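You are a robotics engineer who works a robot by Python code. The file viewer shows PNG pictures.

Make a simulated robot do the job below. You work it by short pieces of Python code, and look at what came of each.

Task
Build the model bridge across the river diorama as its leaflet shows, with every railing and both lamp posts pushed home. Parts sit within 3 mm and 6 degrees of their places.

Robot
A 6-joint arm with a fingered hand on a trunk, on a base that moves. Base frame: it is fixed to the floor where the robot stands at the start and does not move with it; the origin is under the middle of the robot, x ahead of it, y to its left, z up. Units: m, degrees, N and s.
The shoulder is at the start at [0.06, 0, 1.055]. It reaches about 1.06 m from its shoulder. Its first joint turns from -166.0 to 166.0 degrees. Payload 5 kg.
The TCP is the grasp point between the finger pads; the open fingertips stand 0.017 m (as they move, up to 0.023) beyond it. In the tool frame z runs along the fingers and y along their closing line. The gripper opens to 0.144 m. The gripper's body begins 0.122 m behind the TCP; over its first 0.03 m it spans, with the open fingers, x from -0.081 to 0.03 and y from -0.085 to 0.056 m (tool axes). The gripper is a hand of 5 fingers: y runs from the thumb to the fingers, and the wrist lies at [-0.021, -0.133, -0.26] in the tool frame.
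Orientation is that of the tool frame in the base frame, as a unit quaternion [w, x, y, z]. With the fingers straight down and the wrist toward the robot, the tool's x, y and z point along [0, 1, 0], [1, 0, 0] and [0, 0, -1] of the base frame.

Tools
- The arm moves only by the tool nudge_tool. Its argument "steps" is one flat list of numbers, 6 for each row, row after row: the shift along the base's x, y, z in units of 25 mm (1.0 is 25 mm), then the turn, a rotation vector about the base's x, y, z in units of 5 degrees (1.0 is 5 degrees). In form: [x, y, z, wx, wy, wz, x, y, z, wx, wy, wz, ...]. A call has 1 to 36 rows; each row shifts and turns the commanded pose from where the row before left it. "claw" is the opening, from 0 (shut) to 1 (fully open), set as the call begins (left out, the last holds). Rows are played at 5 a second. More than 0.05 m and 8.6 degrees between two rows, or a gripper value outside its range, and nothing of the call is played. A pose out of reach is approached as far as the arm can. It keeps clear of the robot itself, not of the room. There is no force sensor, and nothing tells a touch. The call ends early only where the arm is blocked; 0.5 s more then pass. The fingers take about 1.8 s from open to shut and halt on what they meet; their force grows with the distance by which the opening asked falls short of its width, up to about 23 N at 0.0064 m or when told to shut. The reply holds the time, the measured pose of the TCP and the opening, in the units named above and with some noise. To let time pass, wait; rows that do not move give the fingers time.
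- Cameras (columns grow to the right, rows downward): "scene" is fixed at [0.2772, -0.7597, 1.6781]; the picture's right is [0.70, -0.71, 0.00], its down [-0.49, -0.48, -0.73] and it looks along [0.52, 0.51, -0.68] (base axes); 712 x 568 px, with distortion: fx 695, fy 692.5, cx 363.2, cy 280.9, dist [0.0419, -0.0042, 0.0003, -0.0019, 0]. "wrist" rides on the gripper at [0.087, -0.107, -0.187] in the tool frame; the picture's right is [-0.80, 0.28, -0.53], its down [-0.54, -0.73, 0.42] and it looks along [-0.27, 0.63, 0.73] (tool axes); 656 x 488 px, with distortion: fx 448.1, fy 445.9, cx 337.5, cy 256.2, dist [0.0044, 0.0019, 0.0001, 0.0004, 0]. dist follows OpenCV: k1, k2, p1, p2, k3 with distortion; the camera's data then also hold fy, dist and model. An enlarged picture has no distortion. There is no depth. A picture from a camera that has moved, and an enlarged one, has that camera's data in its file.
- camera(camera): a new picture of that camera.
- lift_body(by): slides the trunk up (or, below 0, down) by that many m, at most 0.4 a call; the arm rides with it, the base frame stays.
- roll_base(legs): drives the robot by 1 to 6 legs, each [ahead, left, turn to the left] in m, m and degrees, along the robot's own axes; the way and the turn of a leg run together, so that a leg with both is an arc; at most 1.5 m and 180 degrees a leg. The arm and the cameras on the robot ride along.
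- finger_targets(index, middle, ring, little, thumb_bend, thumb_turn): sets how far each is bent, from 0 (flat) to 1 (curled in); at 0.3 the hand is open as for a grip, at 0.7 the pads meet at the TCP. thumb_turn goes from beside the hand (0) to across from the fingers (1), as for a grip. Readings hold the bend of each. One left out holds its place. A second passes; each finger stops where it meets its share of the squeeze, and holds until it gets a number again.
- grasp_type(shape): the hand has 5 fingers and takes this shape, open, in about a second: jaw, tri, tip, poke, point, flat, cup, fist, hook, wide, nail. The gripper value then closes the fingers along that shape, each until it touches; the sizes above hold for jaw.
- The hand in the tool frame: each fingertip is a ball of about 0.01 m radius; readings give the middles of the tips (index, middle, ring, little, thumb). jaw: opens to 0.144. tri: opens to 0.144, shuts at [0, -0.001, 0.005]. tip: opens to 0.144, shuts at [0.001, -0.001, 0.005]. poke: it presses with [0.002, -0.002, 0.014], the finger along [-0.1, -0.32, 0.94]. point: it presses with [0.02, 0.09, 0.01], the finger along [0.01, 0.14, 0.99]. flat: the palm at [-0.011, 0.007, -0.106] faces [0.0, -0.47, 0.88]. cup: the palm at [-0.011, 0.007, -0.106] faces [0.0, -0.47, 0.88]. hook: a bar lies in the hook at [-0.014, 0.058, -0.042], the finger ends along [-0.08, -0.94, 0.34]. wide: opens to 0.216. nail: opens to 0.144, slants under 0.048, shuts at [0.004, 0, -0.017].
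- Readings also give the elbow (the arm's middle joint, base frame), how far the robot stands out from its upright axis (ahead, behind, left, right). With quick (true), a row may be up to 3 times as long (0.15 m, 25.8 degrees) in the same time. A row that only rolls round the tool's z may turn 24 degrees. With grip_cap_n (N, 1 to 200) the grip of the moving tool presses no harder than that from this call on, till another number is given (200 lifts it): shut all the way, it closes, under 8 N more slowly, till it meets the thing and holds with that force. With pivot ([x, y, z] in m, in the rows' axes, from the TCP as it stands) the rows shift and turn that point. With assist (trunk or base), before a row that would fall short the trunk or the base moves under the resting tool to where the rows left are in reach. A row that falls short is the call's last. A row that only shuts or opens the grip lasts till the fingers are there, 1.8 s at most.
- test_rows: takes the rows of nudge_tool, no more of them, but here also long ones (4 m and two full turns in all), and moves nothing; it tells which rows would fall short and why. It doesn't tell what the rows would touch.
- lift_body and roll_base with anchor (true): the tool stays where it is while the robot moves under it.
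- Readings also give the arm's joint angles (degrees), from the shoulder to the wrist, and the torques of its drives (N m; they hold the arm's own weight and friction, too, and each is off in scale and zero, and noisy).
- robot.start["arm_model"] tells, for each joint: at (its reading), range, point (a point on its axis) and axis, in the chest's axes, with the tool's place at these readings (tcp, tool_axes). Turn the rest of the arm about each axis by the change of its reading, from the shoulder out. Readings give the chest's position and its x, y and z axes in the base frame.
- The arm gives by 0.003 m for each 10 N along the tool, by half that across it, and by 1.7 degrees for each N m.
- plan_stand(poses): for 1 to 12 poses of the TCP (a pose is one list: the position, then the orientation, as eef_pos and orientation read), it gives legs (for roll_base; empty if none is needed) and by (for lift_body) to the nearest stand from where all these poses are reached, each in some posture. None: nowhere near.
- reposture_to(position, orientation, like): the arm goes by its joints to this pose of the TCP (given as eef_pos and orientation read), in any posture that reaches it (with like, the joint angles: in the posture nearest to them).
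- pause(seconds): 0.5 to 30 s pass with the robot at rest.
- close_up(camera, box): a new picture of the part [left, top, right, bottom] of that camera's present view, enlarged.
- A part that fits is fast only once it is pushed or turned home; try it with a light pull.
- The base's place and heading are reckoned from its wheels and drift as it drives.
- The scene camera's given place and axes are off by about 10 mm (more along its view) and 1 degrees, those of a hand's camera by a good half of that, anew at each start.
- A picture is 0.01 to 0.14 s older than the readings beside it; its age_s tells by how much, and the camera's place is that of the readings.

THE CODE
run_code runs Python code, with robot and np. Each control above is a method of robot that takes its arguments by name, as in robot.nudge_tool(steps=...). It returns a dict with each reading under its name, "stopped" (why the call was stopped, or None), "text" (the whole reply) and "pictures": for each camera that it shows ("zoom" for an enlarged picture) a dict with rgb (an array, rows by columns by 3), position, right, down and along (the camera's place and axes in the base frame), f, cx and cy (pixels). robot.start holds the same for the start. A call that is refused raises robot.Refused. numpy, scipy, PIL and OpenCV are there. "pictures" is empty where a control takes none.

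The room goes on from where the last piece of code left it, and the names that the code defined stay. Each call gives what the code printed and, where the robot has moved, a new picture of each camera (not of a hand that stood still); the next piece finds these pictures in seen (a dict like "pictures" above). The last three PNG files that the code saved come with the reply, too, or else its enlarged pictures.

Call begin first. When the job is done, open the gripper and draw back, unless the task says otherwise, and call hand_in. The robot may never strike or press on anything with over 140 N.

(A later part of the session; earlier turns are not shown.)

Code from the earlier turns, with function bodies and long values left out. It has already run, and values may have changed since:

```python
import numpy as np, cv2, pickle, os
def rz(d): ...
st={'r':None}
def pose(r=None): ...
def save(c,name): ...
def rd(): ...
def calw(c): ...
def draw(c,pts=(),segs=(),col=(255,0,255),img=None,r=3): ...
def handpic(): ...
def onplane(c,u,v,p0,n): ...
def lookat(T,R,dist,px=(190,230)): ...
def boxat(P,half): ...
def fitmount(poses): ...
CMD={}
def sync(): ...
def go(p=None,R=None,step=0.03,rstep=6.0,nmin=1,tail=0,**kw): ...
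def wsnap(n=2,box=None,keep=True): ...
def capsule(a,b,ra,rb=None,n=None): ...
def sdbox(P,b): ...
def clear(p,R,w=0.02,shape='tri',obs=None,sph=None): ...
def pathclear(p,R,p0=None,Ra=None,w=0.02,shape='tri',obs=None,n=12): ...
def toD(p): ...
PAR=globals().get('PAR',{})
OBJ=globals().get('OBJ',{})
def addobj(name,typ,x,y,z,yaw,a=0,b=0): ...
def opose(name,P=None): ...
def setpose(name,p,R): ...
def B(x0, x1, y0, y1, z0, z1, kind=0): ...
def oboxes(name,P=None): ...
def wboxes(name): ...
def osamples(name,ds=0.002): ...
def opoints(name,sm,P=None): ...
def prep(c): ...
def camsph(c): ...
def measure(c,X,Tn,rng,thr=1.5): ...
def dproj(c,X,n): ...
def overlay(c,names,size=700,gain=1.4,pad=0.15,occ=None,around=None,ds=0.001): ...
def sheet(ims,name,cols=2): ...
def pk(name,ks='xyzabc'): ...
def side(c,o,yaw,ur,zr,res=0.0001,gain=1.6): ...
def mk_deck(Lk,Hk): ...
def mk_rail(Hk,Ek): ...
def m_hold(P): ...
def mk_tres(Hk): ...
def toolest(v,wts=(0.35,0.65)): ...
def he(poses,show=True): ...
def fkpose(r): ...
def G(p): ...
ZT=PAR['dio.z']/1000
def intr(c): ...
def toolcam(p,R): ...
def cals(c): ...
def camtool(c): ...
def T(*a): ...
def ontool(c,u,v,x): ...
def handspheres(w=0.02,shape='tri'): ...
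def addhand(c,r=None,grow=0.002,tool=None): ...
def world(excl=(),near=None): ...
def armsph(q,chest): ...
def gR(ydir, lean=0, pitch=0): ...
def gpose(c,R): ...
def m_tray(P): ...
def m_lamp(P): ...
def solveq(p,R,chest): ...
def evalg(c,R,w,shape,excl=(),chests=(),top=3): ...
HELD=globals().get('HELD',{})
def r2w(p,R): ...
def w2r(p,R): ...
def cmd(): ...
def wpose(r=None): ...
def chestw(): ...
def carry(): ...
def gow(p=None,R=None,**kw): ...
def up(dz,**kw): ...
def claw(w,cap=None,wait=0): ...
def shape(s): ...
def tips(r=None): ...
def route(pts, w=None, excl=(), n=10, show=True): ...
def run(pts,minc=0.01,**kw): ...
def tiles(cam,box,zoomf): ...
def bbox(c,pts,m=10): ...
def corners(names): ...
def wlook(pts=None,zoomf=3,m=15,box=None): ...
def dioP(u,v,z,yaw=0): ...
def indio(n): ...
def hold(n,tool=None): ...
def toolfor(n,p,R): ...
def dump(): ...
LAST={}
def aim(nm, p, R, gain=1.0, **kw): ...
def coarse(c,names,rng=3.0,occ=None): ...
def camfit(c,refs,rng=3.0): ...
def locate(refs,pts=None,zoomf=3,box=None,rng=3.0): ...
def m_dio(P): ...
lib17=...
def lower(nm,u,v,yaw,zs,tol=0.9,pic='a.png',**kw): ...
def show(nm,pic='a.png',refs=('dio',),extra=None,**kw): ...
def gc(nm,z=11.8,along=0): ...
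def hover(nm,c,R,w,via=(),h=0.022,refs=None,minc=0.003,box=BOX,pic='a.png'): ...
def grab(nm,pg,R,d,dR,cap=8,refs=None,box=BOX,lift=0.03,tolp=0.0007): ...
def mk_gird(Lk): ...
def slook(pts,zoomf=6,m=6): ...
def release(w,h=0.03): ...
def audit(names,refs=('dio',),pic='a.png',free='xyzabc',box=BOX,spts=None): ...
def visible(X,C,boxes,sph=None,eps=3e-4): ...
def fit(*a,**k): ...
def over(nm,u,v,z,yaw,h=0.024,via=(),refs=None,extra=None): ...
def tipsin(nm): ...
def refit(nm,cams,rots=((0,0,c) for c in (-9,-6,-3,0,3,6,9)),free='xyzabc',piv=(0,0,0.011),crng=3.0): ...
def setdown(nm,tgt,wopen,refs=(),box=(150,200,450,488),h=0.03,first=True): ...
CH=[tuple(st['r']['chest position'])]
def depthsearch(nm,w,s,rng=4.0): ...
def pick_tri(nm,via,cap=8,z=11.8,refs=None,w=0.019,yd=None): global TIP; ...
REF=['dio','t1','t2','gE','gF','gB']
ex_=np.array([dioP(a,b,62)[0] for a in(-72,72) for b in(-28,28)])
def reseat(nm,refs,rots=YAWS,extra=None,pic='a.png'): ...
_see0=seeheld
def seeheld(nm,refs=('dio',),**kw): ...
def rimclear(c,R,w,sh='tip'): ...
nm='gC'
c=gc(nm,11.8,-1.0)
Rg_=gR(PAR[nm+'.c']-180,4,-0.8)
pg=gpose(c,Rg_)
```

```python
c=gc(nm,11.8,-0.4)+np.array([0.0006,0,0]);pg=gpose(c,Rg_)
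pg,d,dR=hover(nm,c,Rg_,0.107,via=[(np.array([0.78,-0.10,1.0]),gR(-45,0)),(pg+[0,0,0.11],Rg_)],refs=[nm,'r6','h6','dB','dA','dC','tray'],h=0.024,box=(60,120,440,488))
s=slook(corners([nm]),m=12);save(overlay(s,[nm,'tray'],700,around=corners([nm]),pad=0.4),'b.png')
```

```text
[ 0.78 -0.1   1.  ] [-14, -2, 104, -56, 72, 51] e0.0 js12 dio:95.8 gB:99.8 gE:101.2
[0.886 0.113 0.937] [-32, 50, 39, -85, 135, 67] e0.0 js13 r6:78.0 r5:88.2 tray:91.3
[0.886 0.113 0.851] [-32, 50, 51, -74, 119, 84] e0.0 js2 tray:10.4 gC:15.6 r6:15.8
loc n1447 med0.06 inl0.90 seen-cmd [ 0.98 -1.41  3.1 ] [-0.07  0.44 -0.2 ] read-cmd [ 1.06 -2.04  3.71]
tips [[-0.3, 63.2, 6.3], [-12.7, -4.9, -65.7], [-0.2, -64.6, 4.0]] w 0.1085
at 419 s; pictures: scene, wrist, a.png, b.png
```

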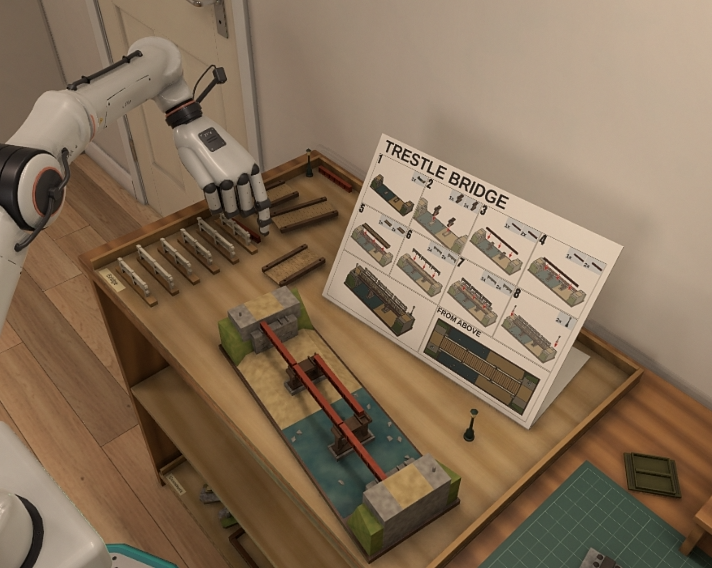

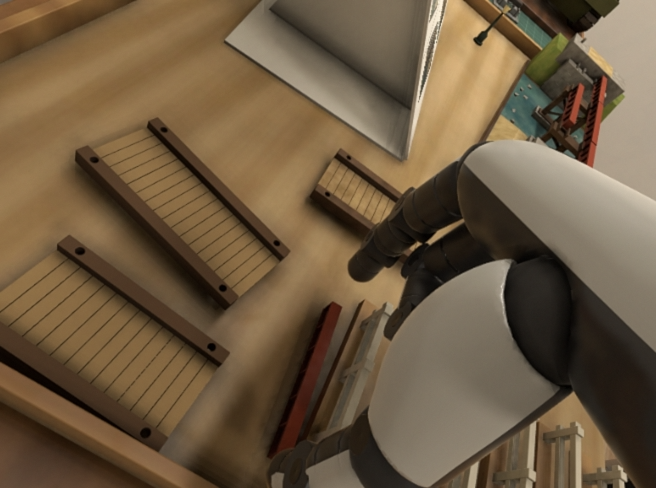

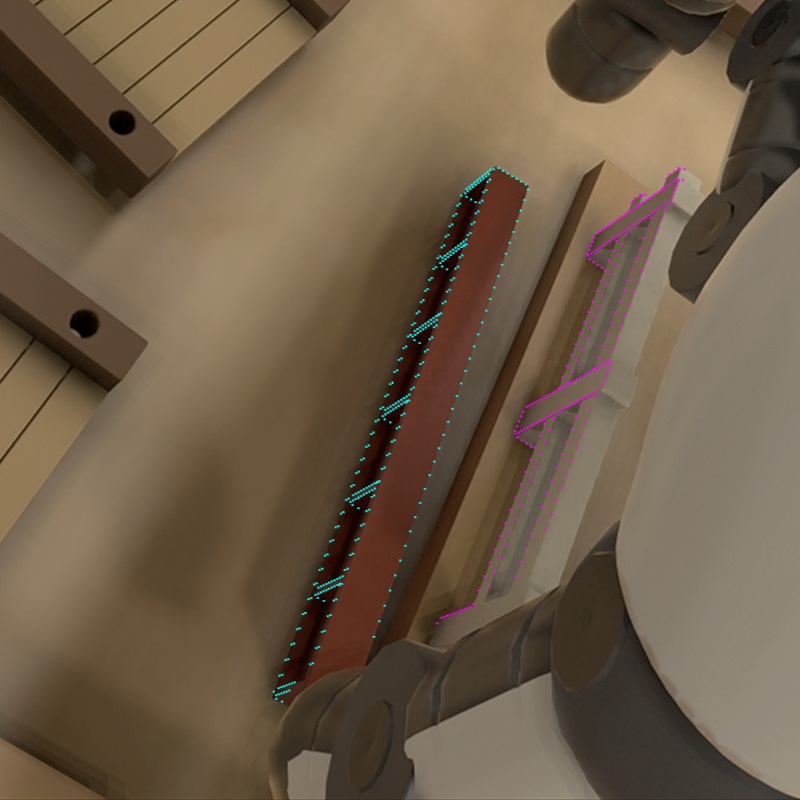

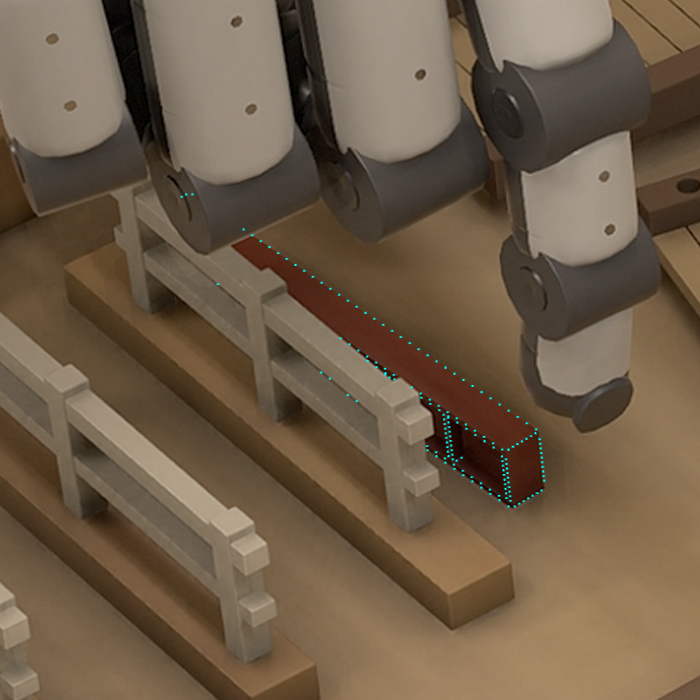

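```python
tp=(cmd()[0]+d,dR@cmd()[1])
s=slook(np.array([tp[0]+tp[1]@np.array(a) for a in [(-0.08,0.06,-0.07),(0.03,0.08,0.02),(-0.08,-0.03,-0.02),(0.03,0.06,-0.07)]]),m=4)
im=s['rgb'].copy()
for x_,dz in [(-0.013,0.002),(-0.038,-0.002),(-0.063,-0.012)]:
    for P_ in ([x_-0.012,0.030,-0.044+dz],[x_*.9-0.011,-0.004,-0.05+dz]):
        Pw=tp[0]+tp[1]@np.array(P_);im=draw(s,[Pw],img=im,r=3,col=(0,255,255))
save(im,'a.png');print(im.shape)
```

```text
(571, 712, 3)
at 419 s; pictures: a.png
```

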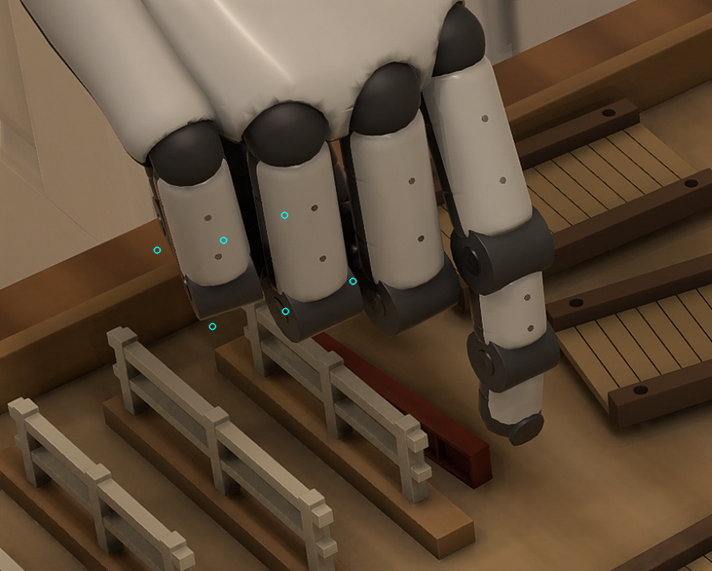

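```python
RF=[nm,'r6','h6','dB','dA','dC','tray']
grab(nm,pg,Rg_,d,dR,cap=6,refs=RF,box=(60,120,440,488),lift=0)
gow(cmd()[0]+[0.001,0,0.005],step=0.002);gow(cmd()[0]+[0.003,0,0.04],step=0.008)
seeheld(nm,refs=RF[1:],box=(60,120,440,488));print(tipsin(nm))
```

```text
loc n1171 med0.06 inl0.89 seen-cmd [ 1.45 -1.1   2.89] [ 0.1   0.62 -0.41] read-cmd [ 2.3  -1.65  2.69]
closed 0.0932 [[0.5, 56.9, 5.3], [-12.7, -2.8, -84.5], [-0.8, -59.8, 4.1]]
gC in dio [465.83 -98.21  45.98] [ 0.2   0.24 12.42] | med0.05 gC0:169/235 gC1:116/177 r60:182/204 r61:302/362 sd [0.07, 0.12, 0.11, 0.33, 0.23, 0.08] | slip [-0.65  0.35 -0.88] [ 0.04 -0.37 -0.07] | tool-cmd [ 1.  -0.9  3. ] w 0.0932
refit {(0, 'gC'): (168, 235)} [888.7, 113.6, 856.1, 0.4, 0.4, 90.1]
gC in dio [465.83 -98.21  45.98] [ 0.19  0.23 12.42] | med0.05 gC0:171/235 gC1:116/177 r60:182/204 r61:302/362 sd [0.07, 0.12, 0.11, 0.33, 0.23, 0.08] | slip [-0.02 -0.04  0.13] [0.19 0.21 0.1 ] | tool-cmd [ 1.  -0.9  3. ] w 0.0932
[[-58.0, -1.6, 11.6], [3.1, 18.2, 99.2], [58.7, -0.5, 11.0]]
at 426 s; pictures: scene, wrist, a.png
```

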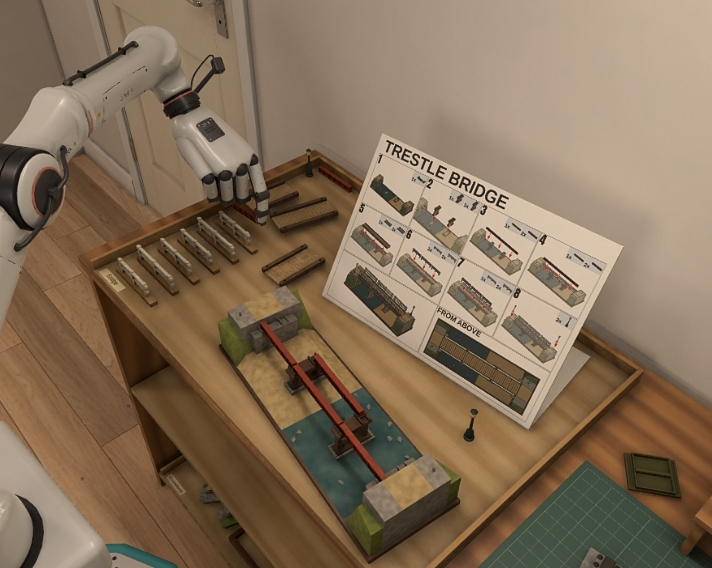

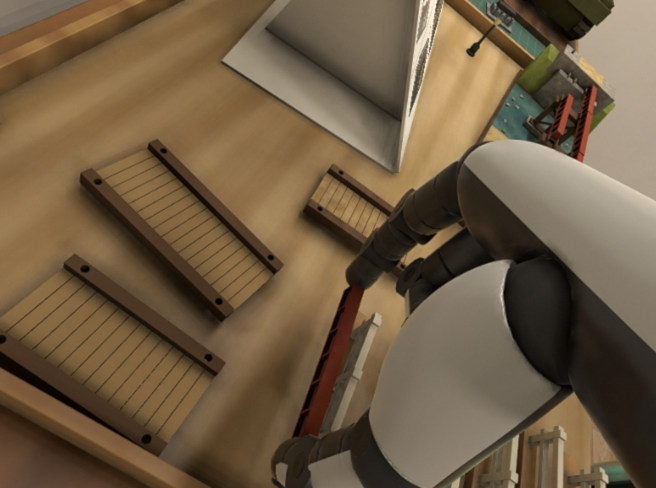

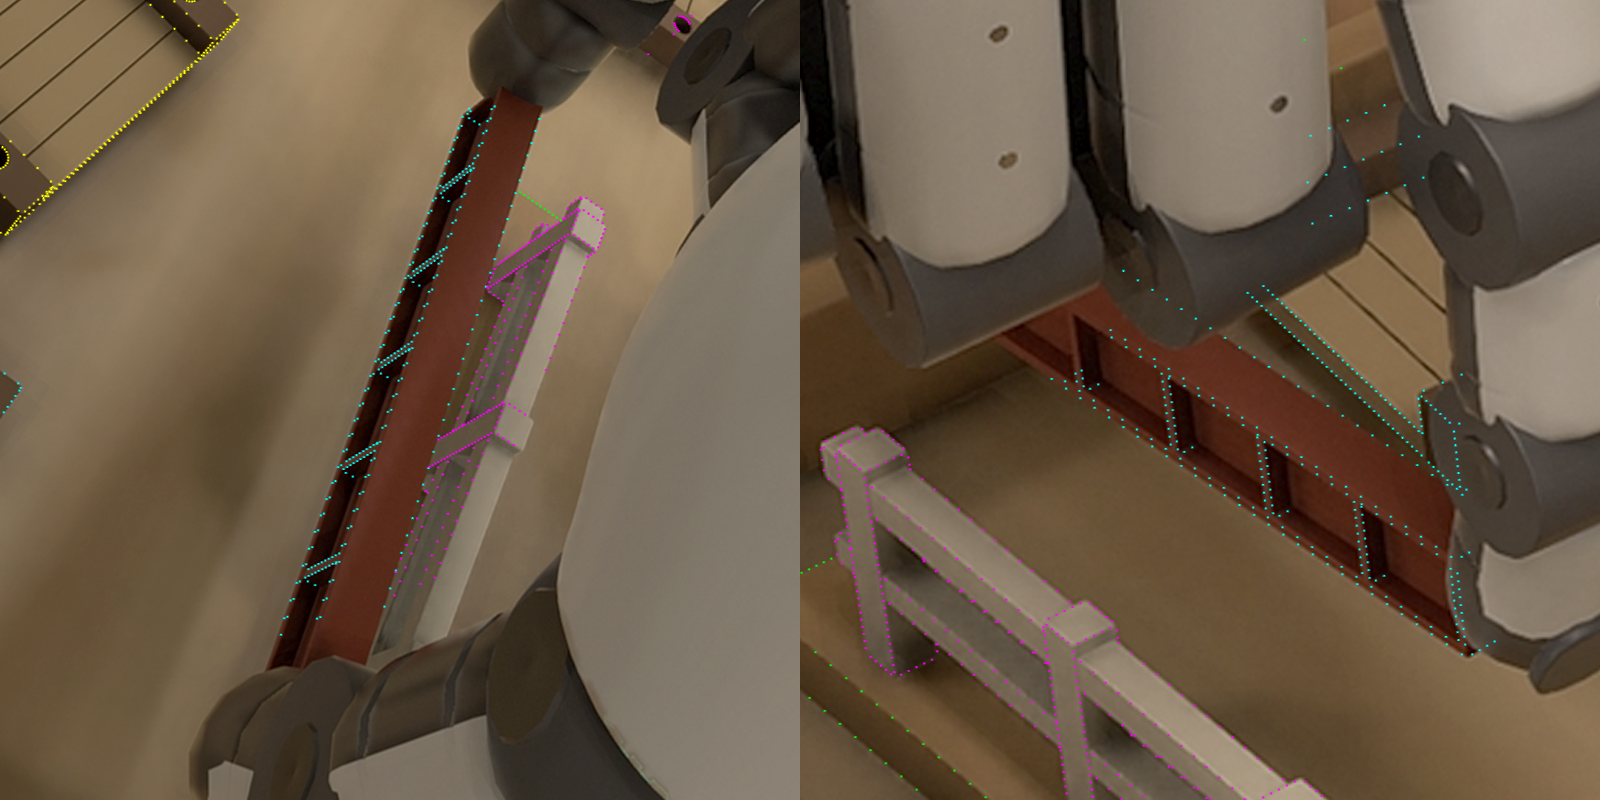

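```python
carry();R1=cmd()[1];p1=cmd()[0]
tgt=(np.array([0.820,-0.353,ZT]),rz(84));pt,Rt=toolfor(nm,*tgt)
pts=[(p1+[0,-0.03,0.04],R1),(np.array([0.83,-0.03,0.97]),R1),(np.array([0.80,-0.30,0.97]),Rt),(pt+[-0.005,0,0.11],Rt),(pt+[0,0,0.05],Rt),(pt+[0,0,0.008],Rt)]
run(pts,0.004,step=0.02,rstep=4)
setdown(nm,tgt,0.114)
```

```text
[0.889 0.084 0.909] [-30, 45, 52, -77, 122, 78] e0.0 js3 part-r6:15.3 r6:20.4 tray:33.6
[ 0.83 -0.03  0.97] [-23, 23, 77, -73, 111, 81] e0.0 js3 part-r6:51.6 r6:54.1 part-r5:72.4
[ 0.8  -0.3   0.97] [4, 14, 90, -66, 91, 76] e0.0 js3 part-dio:68.6 dio:70.4 leaf:98.0
[ 0.816 -0.354  0.936] [10, 18, 89, -64, 84, 77] e0.0 js1 l2:81.2 leaf:89.9 part-l2:92.0
[ 0.821 -0.354  0.876] [10, 22, 93, -64, 77, 84] e0.0 js1 part-tray:50.0 gD:50.7 tray:50.7
[ 0.821 -0.354  0.834] [10, 24, 95, -64, 72, 90] e0.0 js1 part-tray:8.0 tray:8.7 t2:31.7
gC in dio [  -5.77 -133.79   10.42] [ 0.65 -0.06  6.3 ] | med0.07 gC0:182/241 gC1:70/115 sd [0.1, 0.12, 0.18, 0.34, 0.3, 0.1] | slip [-0.25  0.69  0.91] [-0.01 -0.42 -0.23] | tool-cmd [ 2.4 -0.9  3.3] w 0.095
over target [ 2.1 -1.6 10.4] [0.6, -0.1, 83.9]
gC in dio [  -5.65 -130.5     0.8 ] [0.94 0.38 6.67] | med0.07 gC0:173/239 gC1:67/114 sd [0.1, 0.12, 0.18, 0.35, 0.31, 0.1] | slip [-0.18 -0.03 -0.55] [-0.41 -0.81 -0.43] | tool-cmd [ 1.6 -1.7  3.3] w 0.0948
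refit {(0, 'gC'): (172, 237)} [818.7, -354.0, 810.3, 1.0, 0.5, 84.3]
gC in dio [  -5.65 -130.5     0.8 ] [0.95 0.37 6.67] | med0.07 gC0:172/239 gC1:67/114 sd [0.1, 0.12, 0.18, 0.35, 0.31, 0.1] | slip [ 0.23 -0.28 -0.5 ] [0.09 0.01 0.06] | tool-cmd [ 1.6 -1.7  3.3] w 0.0948
down [-1.1 -0.7  0.8] [0.9, 0.4, 84.3]
open 0.112 [[-0.7, 66.2, 6.0], [-12.8, -5.9, -66.8], [0.1, -68.9, 4.1]]
refit {(0, 'gC'): (206, 278)} [819.7, -353.3, 810.0, 0.0, 0.0, 83.9]
n 444 median mm 0.087 inl 0.80 gC.x=820.12(0.07) gC.y=-353.44(0.09) gC.c=83.93(0.10)
at 443 s; pictures: scene, wrist, a.png
```

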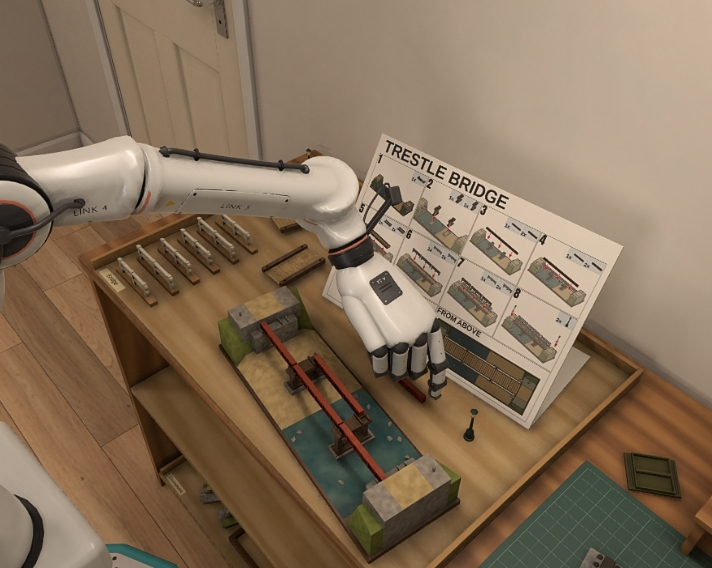

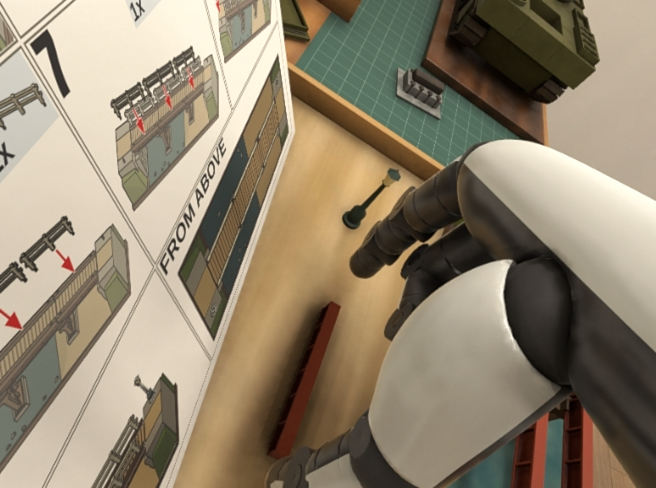

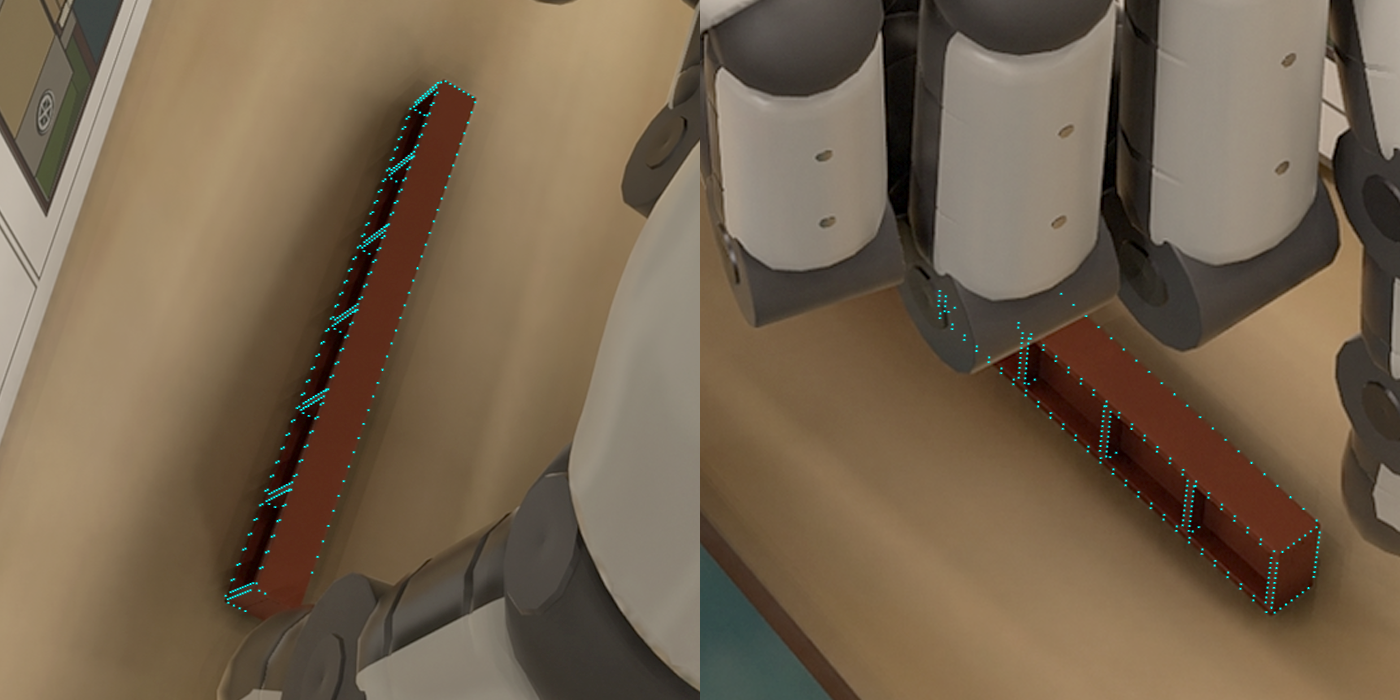

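```python
dump();up(0.04);run([(np.array([0.78,-0.35,1.0]),cmd()[1])]);shape('tri');claw(0.019)
pick_tri(nm,[(np.array([0.76,-0.35,1.0]),gR(-50,0)),(np.array([0.785,-0.35,0.97]),gR(-6,0,-3))],refs=[nm,'dio','t1','gD'])
REF=['dio','t1','t2','gE','gF','gB','gD'];ex_=np.array([dioP(a,b,62)[0] for a in(-172,-52) for b in(-28,28)])
over(nm,-113.8,-16.9,62.0,0,refs=REF,extra=ex_);print(tipsin(nm),tips())
```

```text
[ 0.78 -0.35  1.  ] [10, 11, 91, -65, 89, 71] e0.0 js2 l2:60.1 gC:67.4 gD:68.0
[ 0.76 -0.35  1.  ] [19, -2, 104, -40, 55, 29] e0.0 js6 gD:105.6 gE:119.9 t2:121.3
[ 0.785 -0.35   0.97 ] [31, 2, 105, 14, 45, -52] e0.0 js9 gD:86.9 t2:100.5 gE:109.8
[ 0.821 -0.353  0.927] [29, 9, 103, 18, 38, -51] e0.0 js1 leaf:67.5 gD:83.5 gC:88.8
[ 0.821 -0.353  0.849] [29, 14, 109, 31, 28, -60] e0.0 js2 gC:14.5 tray:23.1 leaf:28.5
loc n174 med0.02 inl0.92 seen-cmd [ 1.74 -1.67  2.05] [-0.34 -0.04 -0.21] read-cmd [ 1.67 -1.22  2.08]
tips [[11.5, 19.2, 5.8], [-11.4, 20.1, 4.5], [-0.2, -20.6, 3.8]] w 0.0183
loc n190 med0.03 inl0.87 seen-cmd [ 2.49 -1.53  2.64] [-0.69 -0.06 -0.43] read-cmd [ 1.81 -1.56  2.98]
closed 0.0032 [[13.2, 9.9, 5.5], [-13.3, 11.7, 5.3], [-0.2, -13.9, 4.2]]
gC in dio [  -4.95 -130.26   29.78] [ 0.16  0.04 10.71] | med0.04 gC0:106/125 gC1:117/146 dio0:14/17 dio1:21/23 sd [0.18, 0.23, 0.33, 0.38, 0.51, 0.33] | slip [ 0.1  -0.74  0.77] [ 0.1  -0.25 -4.14] | tool-cmd [ 1.9 -1.4  3.2] w 0.0028
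[[12.1, -12.3, 12.6], [-13.4, -12.6, 13.2], [0.5, 12.4, 12.5]]
[ 0.798 -0.352  0.96 ] [30, 5, 103, 16, 44, -53] e0.0 js2 part-tray:37.0 tray:39.5 leaf:46.6
[ 0.686 -0.436  0.959] [45, -4, 113, 19, 45, -59] e0.0 js2 part-dio:52.5 part-gD:56.8 gF:61.2
[ 0.686 -0.436  0.913] [45, -2, 118, 26, 38, -63] e0.0 js1 part-dio:6.6 part-gD:11.2 part-t2:19.1
gC in dio [-114.79  -18.84   88.76] [-0.    0.49 -1.06] | med0.09 gC0:101/120 gC1:125/151 dio0:171/189 dio1:275/320 sd [0.09, 0.19, 0.19, 0.35, 0.45, 0.24] | slip [-0.14  0.09  0.2 ] [-0.27 -0.26  0.96] | tool-cmd [ 1.7 -1.2  3. ] w 0.0023
[[11.3, -12.3, 12.4], [-13.0, -12.8, 13.3], [0.4, 12.5, 12.8]] [[12.1, 10.2, 5.9], [-12.2, 12.1, 4.8], [-0.2, -13.9, 4.2]]
at 468 s; pictures: scene, wrist, a.png
```

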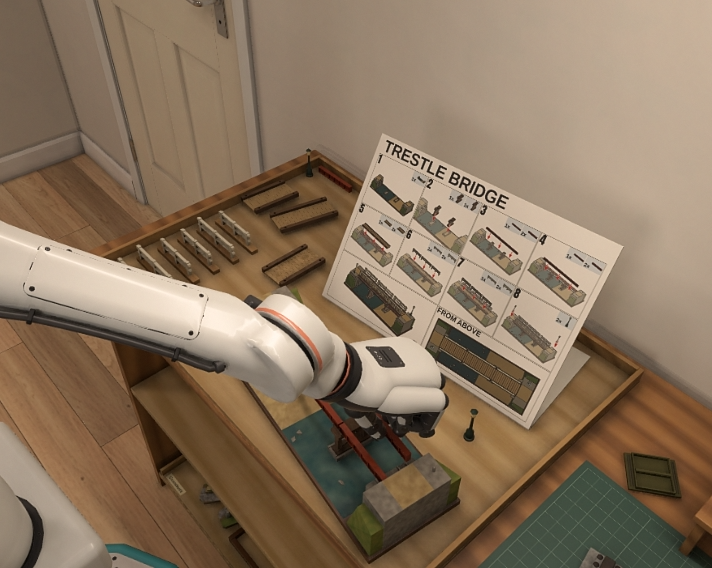

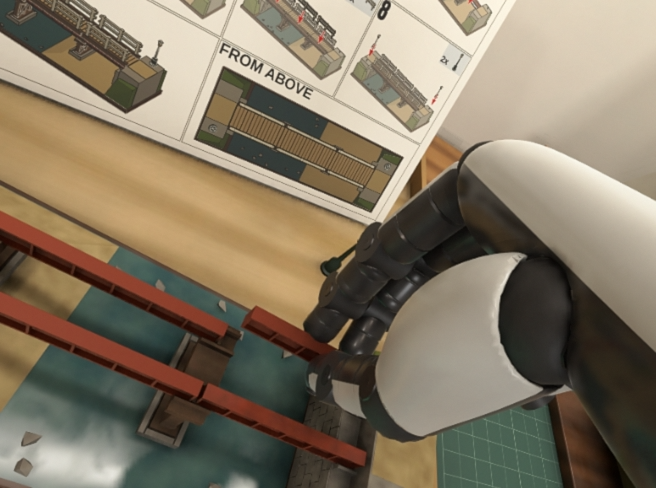

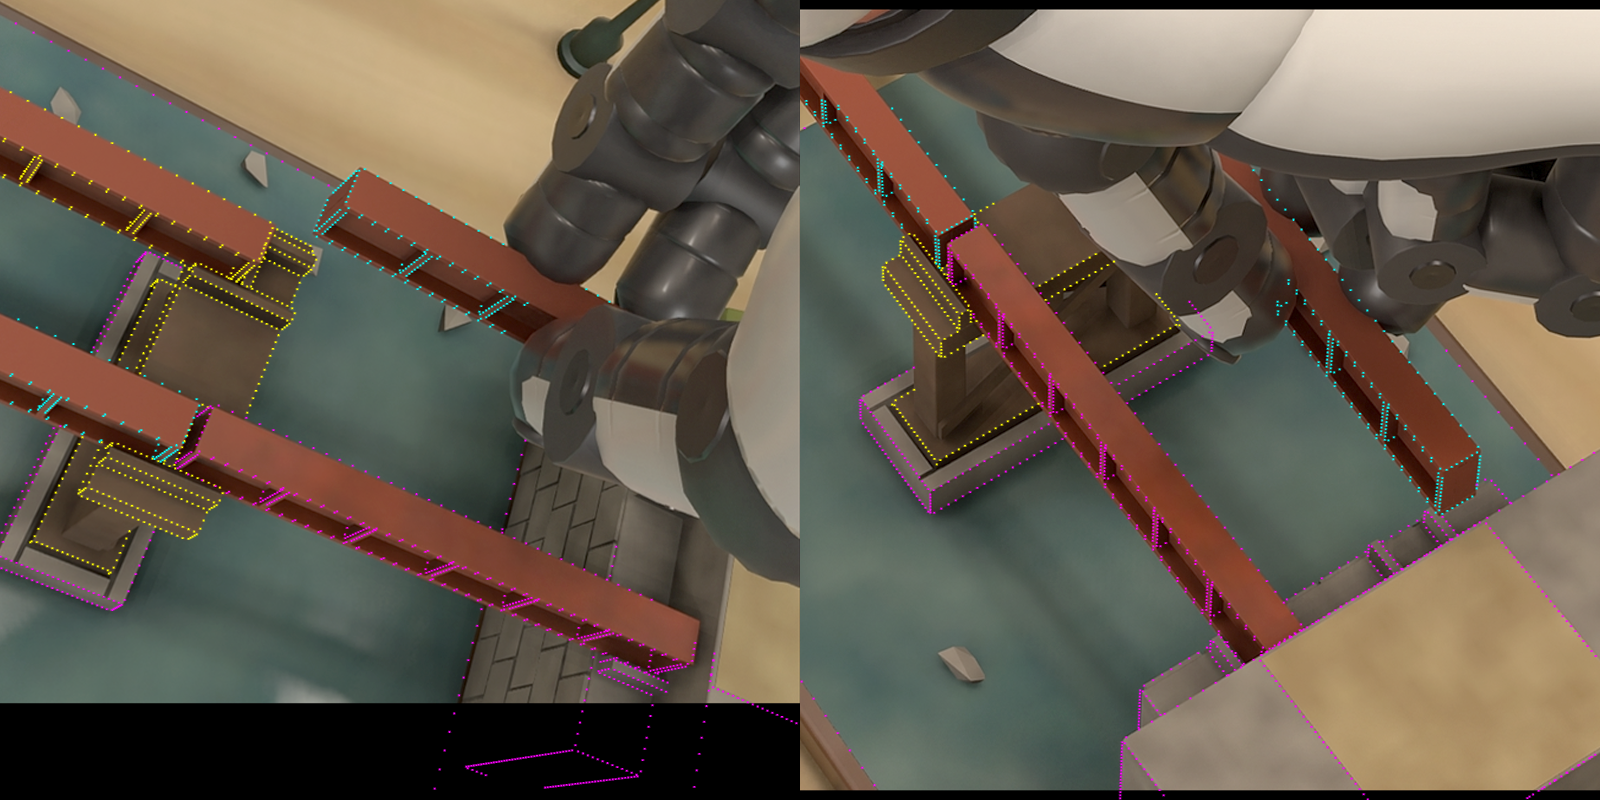

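```python
ok=lower(nm,-113.8,-16.9,0,[82,72,67.6,64.3,62.1],refs=REF,extra=ex_);print(tipsin(nm),tips())
def release2(w,shift,h=0.04):
    claw(w,wait=3);HELD.clear();print('open',st['r']['grip_width'],tips());p,R=cmd();gow(p+R@np.array([0,shift,0]),step=0.002);up(0.012,step=0.004);up(h-0.012,step=0.01)
if ok: release2(0.013,0.001,0.045);audit([nm,'t2','gE','gF','gD'],spts=np.vstack([corners([nm]),ex_]));dump()
```

```text
gC in dio [-114.43  -17.42   82.01] [-0.18  0.14 -0.12] | med0.09 gC0:103/120 gC1:118/145 dio0:172/185 dio1:259/303 sd [0.09, 0.19, 0.19, 0.35, 0.46, 0.25] | slip [-0.03 -0.01 -0.01] [-0.   -0.12  0.07] | tool-cmd [ 2.1 -1.9  3. ] w 0.0023
gC in dio [-113.64  -16.46   72.19] [-0.19  0.3  -0.2 ] | med0.08 gC0:105/124 gC1:119/135 dio0:177/184 dio1:248/286 sd [0.09, 0.2, 0.19, 0.35, 0.52, 0.27] | slip [-0.02 -0.05 -0.15] [-0.01 -0.2   0.08] | tool-cmd [ 1.7 -1.6  3. ] w 0.0023
gC in dio [-114.03  -17.37   67.1 ] [ 0.14  0.03 -0.22] | med0.08 gC0:102/119 gC1:101/128 dio0:172/179 dio1:250/283 sd [0.09, 0.2, 0.2, 0.37, 0.52, 0.28] | slip [-0.03  0.13  0.15] [-0.13  0.02 -0.02] | tool-cmd [ 2.  -1.8  2.6] w 0.0023
gC in dio [-113.32  -16.68   64.68] [-1.17 -0.26 -0.02] | med0.08 gC0:107/120 gC1:96/128 dio0:167/174 dio1:246/281 sd [0.09, 0.19, 0.2, 0.36, 0.48, 0.26] | slip [ 0.12  0.15 -0.21] [-1.04 -0.11  0.31] | tool-cmd [ 1.7 -1.5  2.8] w 0.0023
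gC in dio [-114.44  -17.35   62.11] [-0.39  0.29 -0.41] | med0.09 gC0:95/109 gC1:82/110 dio0:171/181 dio1:252/279 sd [0.1, 0.25, 0.21, 0.38, 0.7, 0.35] | slip [ 0.01 -0.04 -0.07] [-0.23  0.05  0.39] | tool-cmd [ 2.  -2.1  2.8] w 0.0023
[[11.4, -12.3, 11.9], [-12.3, -12.3, 11.7], [0.5, 12.3, 12.9]] [[12.1, 10.2, 5.9], [-11.6, 11.2, 5.7], [0.2, -13.9, 4.1]]
open 0.011 [[12.3, 16.4, 6.0], [-12.3, 17.1, 5.1], [0.0, -18.4, 5.2]]
  gC [-114.58  -17.4    62.3 ] [-0.36  0.17 -0.22] 0:146/173 1:163/206
  t2 [-62.16   0.32  10.85] [  0.3    0.15 179.95] 0:146/203 1:125/177
  gE [-0.38 17.31 62.51] [-0.74 -0.25  0.34] 0:118/157 1:84/103
  gF [-113.46   16.95   62.39] [-0.23  0.04 -0.07] 0:216/281 1:226/262
  gD [ -0.32 -17.21  62.32] [-0.33 -0.22  0.44] 0:189/205
at 479 s; pictures: scene, wrist, a.png
```

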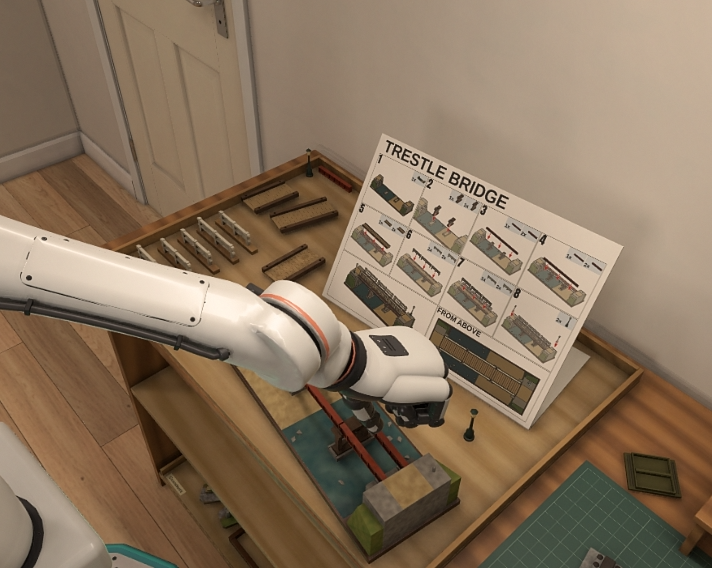

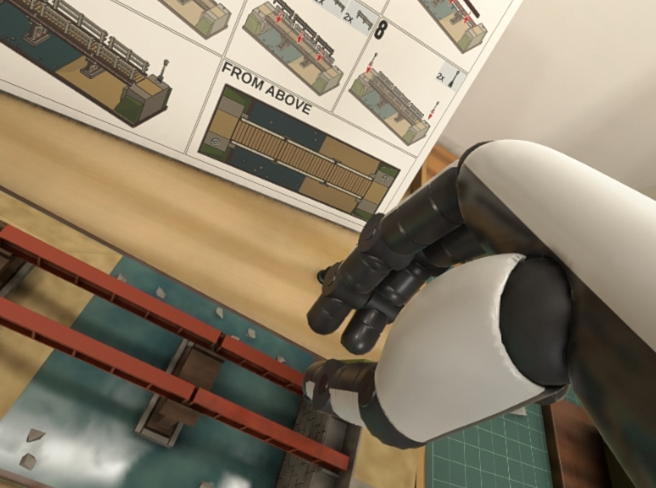

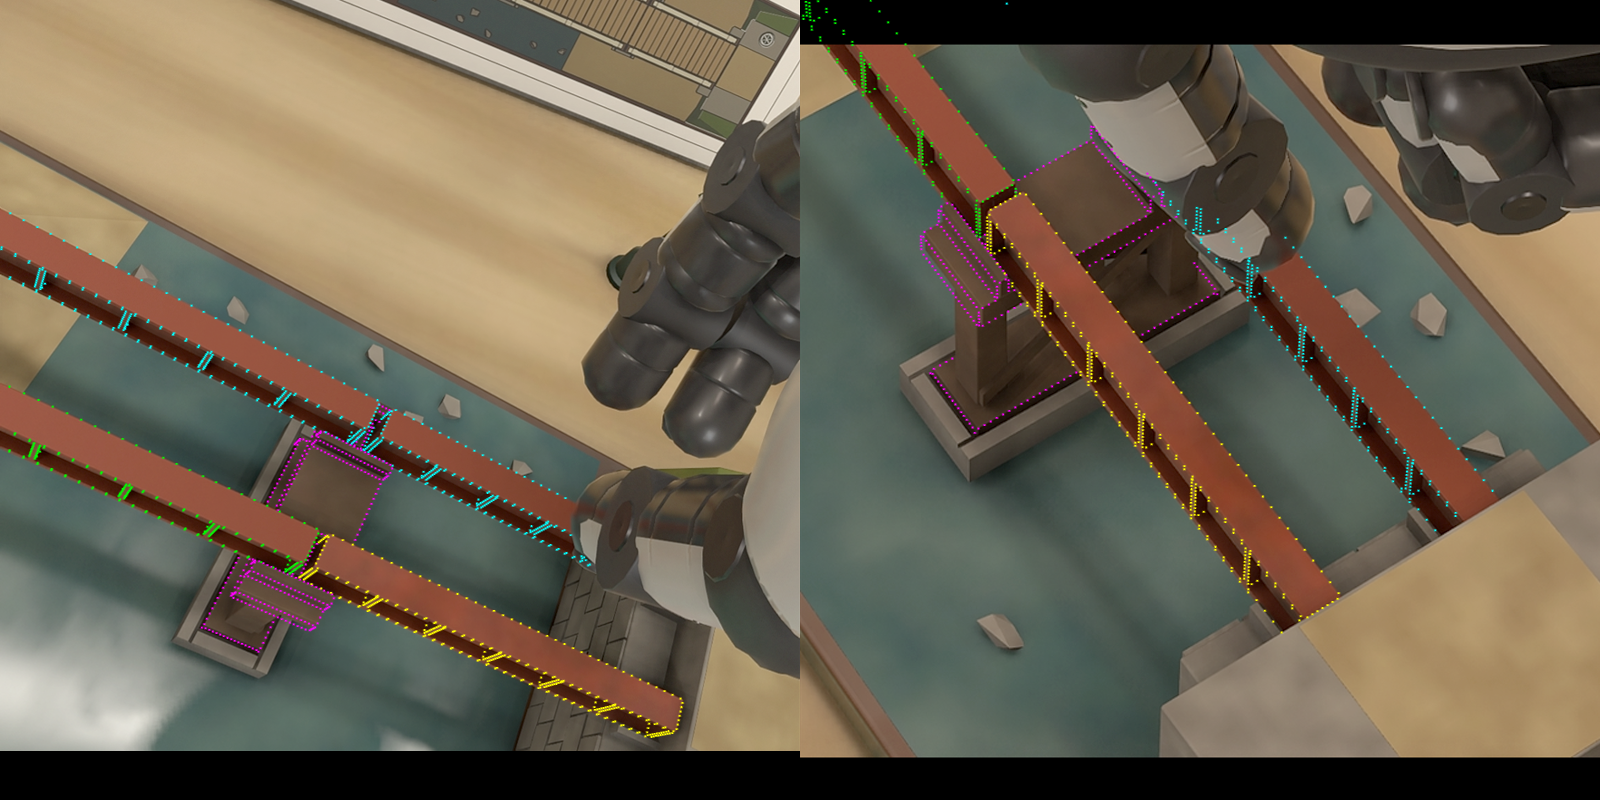

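```python
up(0.05);run([(np.array([0.70,-0.30,1.03]),gR(-12,5,0))])
Wa,da=locate(['dio','t1','t2','gE','gF','gB','gD','gC'],box=(0,80,400,480),zoomf=2)
print(st['r']['robot x, y, heading'],st['r']['chest position'])
b0=np.array(st['r']['robot x, y, heading']);rel0=(CMD['p']-pose()[0],CMD['R']@pose()[1].T)
r=robot.roll_base(legs=[[0.04,0.12,0]]);st['r']=r;print(r['stopped'],r['robot x, y, heading'],r['chest position'],r['stands out'])
rd();CMD['p'],CMD['R']=pose()[0]+rel0[0],rel0[1]@pose()[1]
w=wlook(None,2,box=(0,80,400,480));RF=['dio','t1','t2','gE','gF','gB','gD','gC','dC','r3','r4','h3','h4']
dd=coarse(w,RF,10);print('coarse',dd*1000);w['position']=w['position']-dd
i_=fit(RF,[w],[],[0],rngs=(3,2,1,0.6,0.4),cp=(0.01,0.02));tp=camtool(w);print((tp[0]-w['tool0'][0])*1000,np.degrees(cv2.Rodrigues(tp[1]@w['tool0'][1].T)[0].ravel()))
save(overlay(w,RF,900,pad=0.02),'a.png')
```

```text
[ 0.7  -0.3   1.03] [31, -13, 111, 5, 57, -42] e0.0 js2 gC:85.8 gF:86.6 gD:90.6
loc n1766 med0.14 inl0.66 seen-cmd [ 1.15 -1.05  4.51] [-0.25  0.19 -0.35] read-cmd [ 1.05 -1.21  4.99]
[0.1803, -0.1176, -0.1] [0.184, -0.1239, 0.9537]
None [0.2227, -0.0027, -0.4] [0.2253, -0.0004, 0.9562] [0.589, 0.319, 0.319, 0.319]
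coarse [ 0. -0.  0.]
n 1143 median mm 0.099 inl 0.78 
[-0.1318  0.509   0.7693] [-0.04    0.0667 -0.0455]
at 485 s; pictures: scene, wrist, a.png
```

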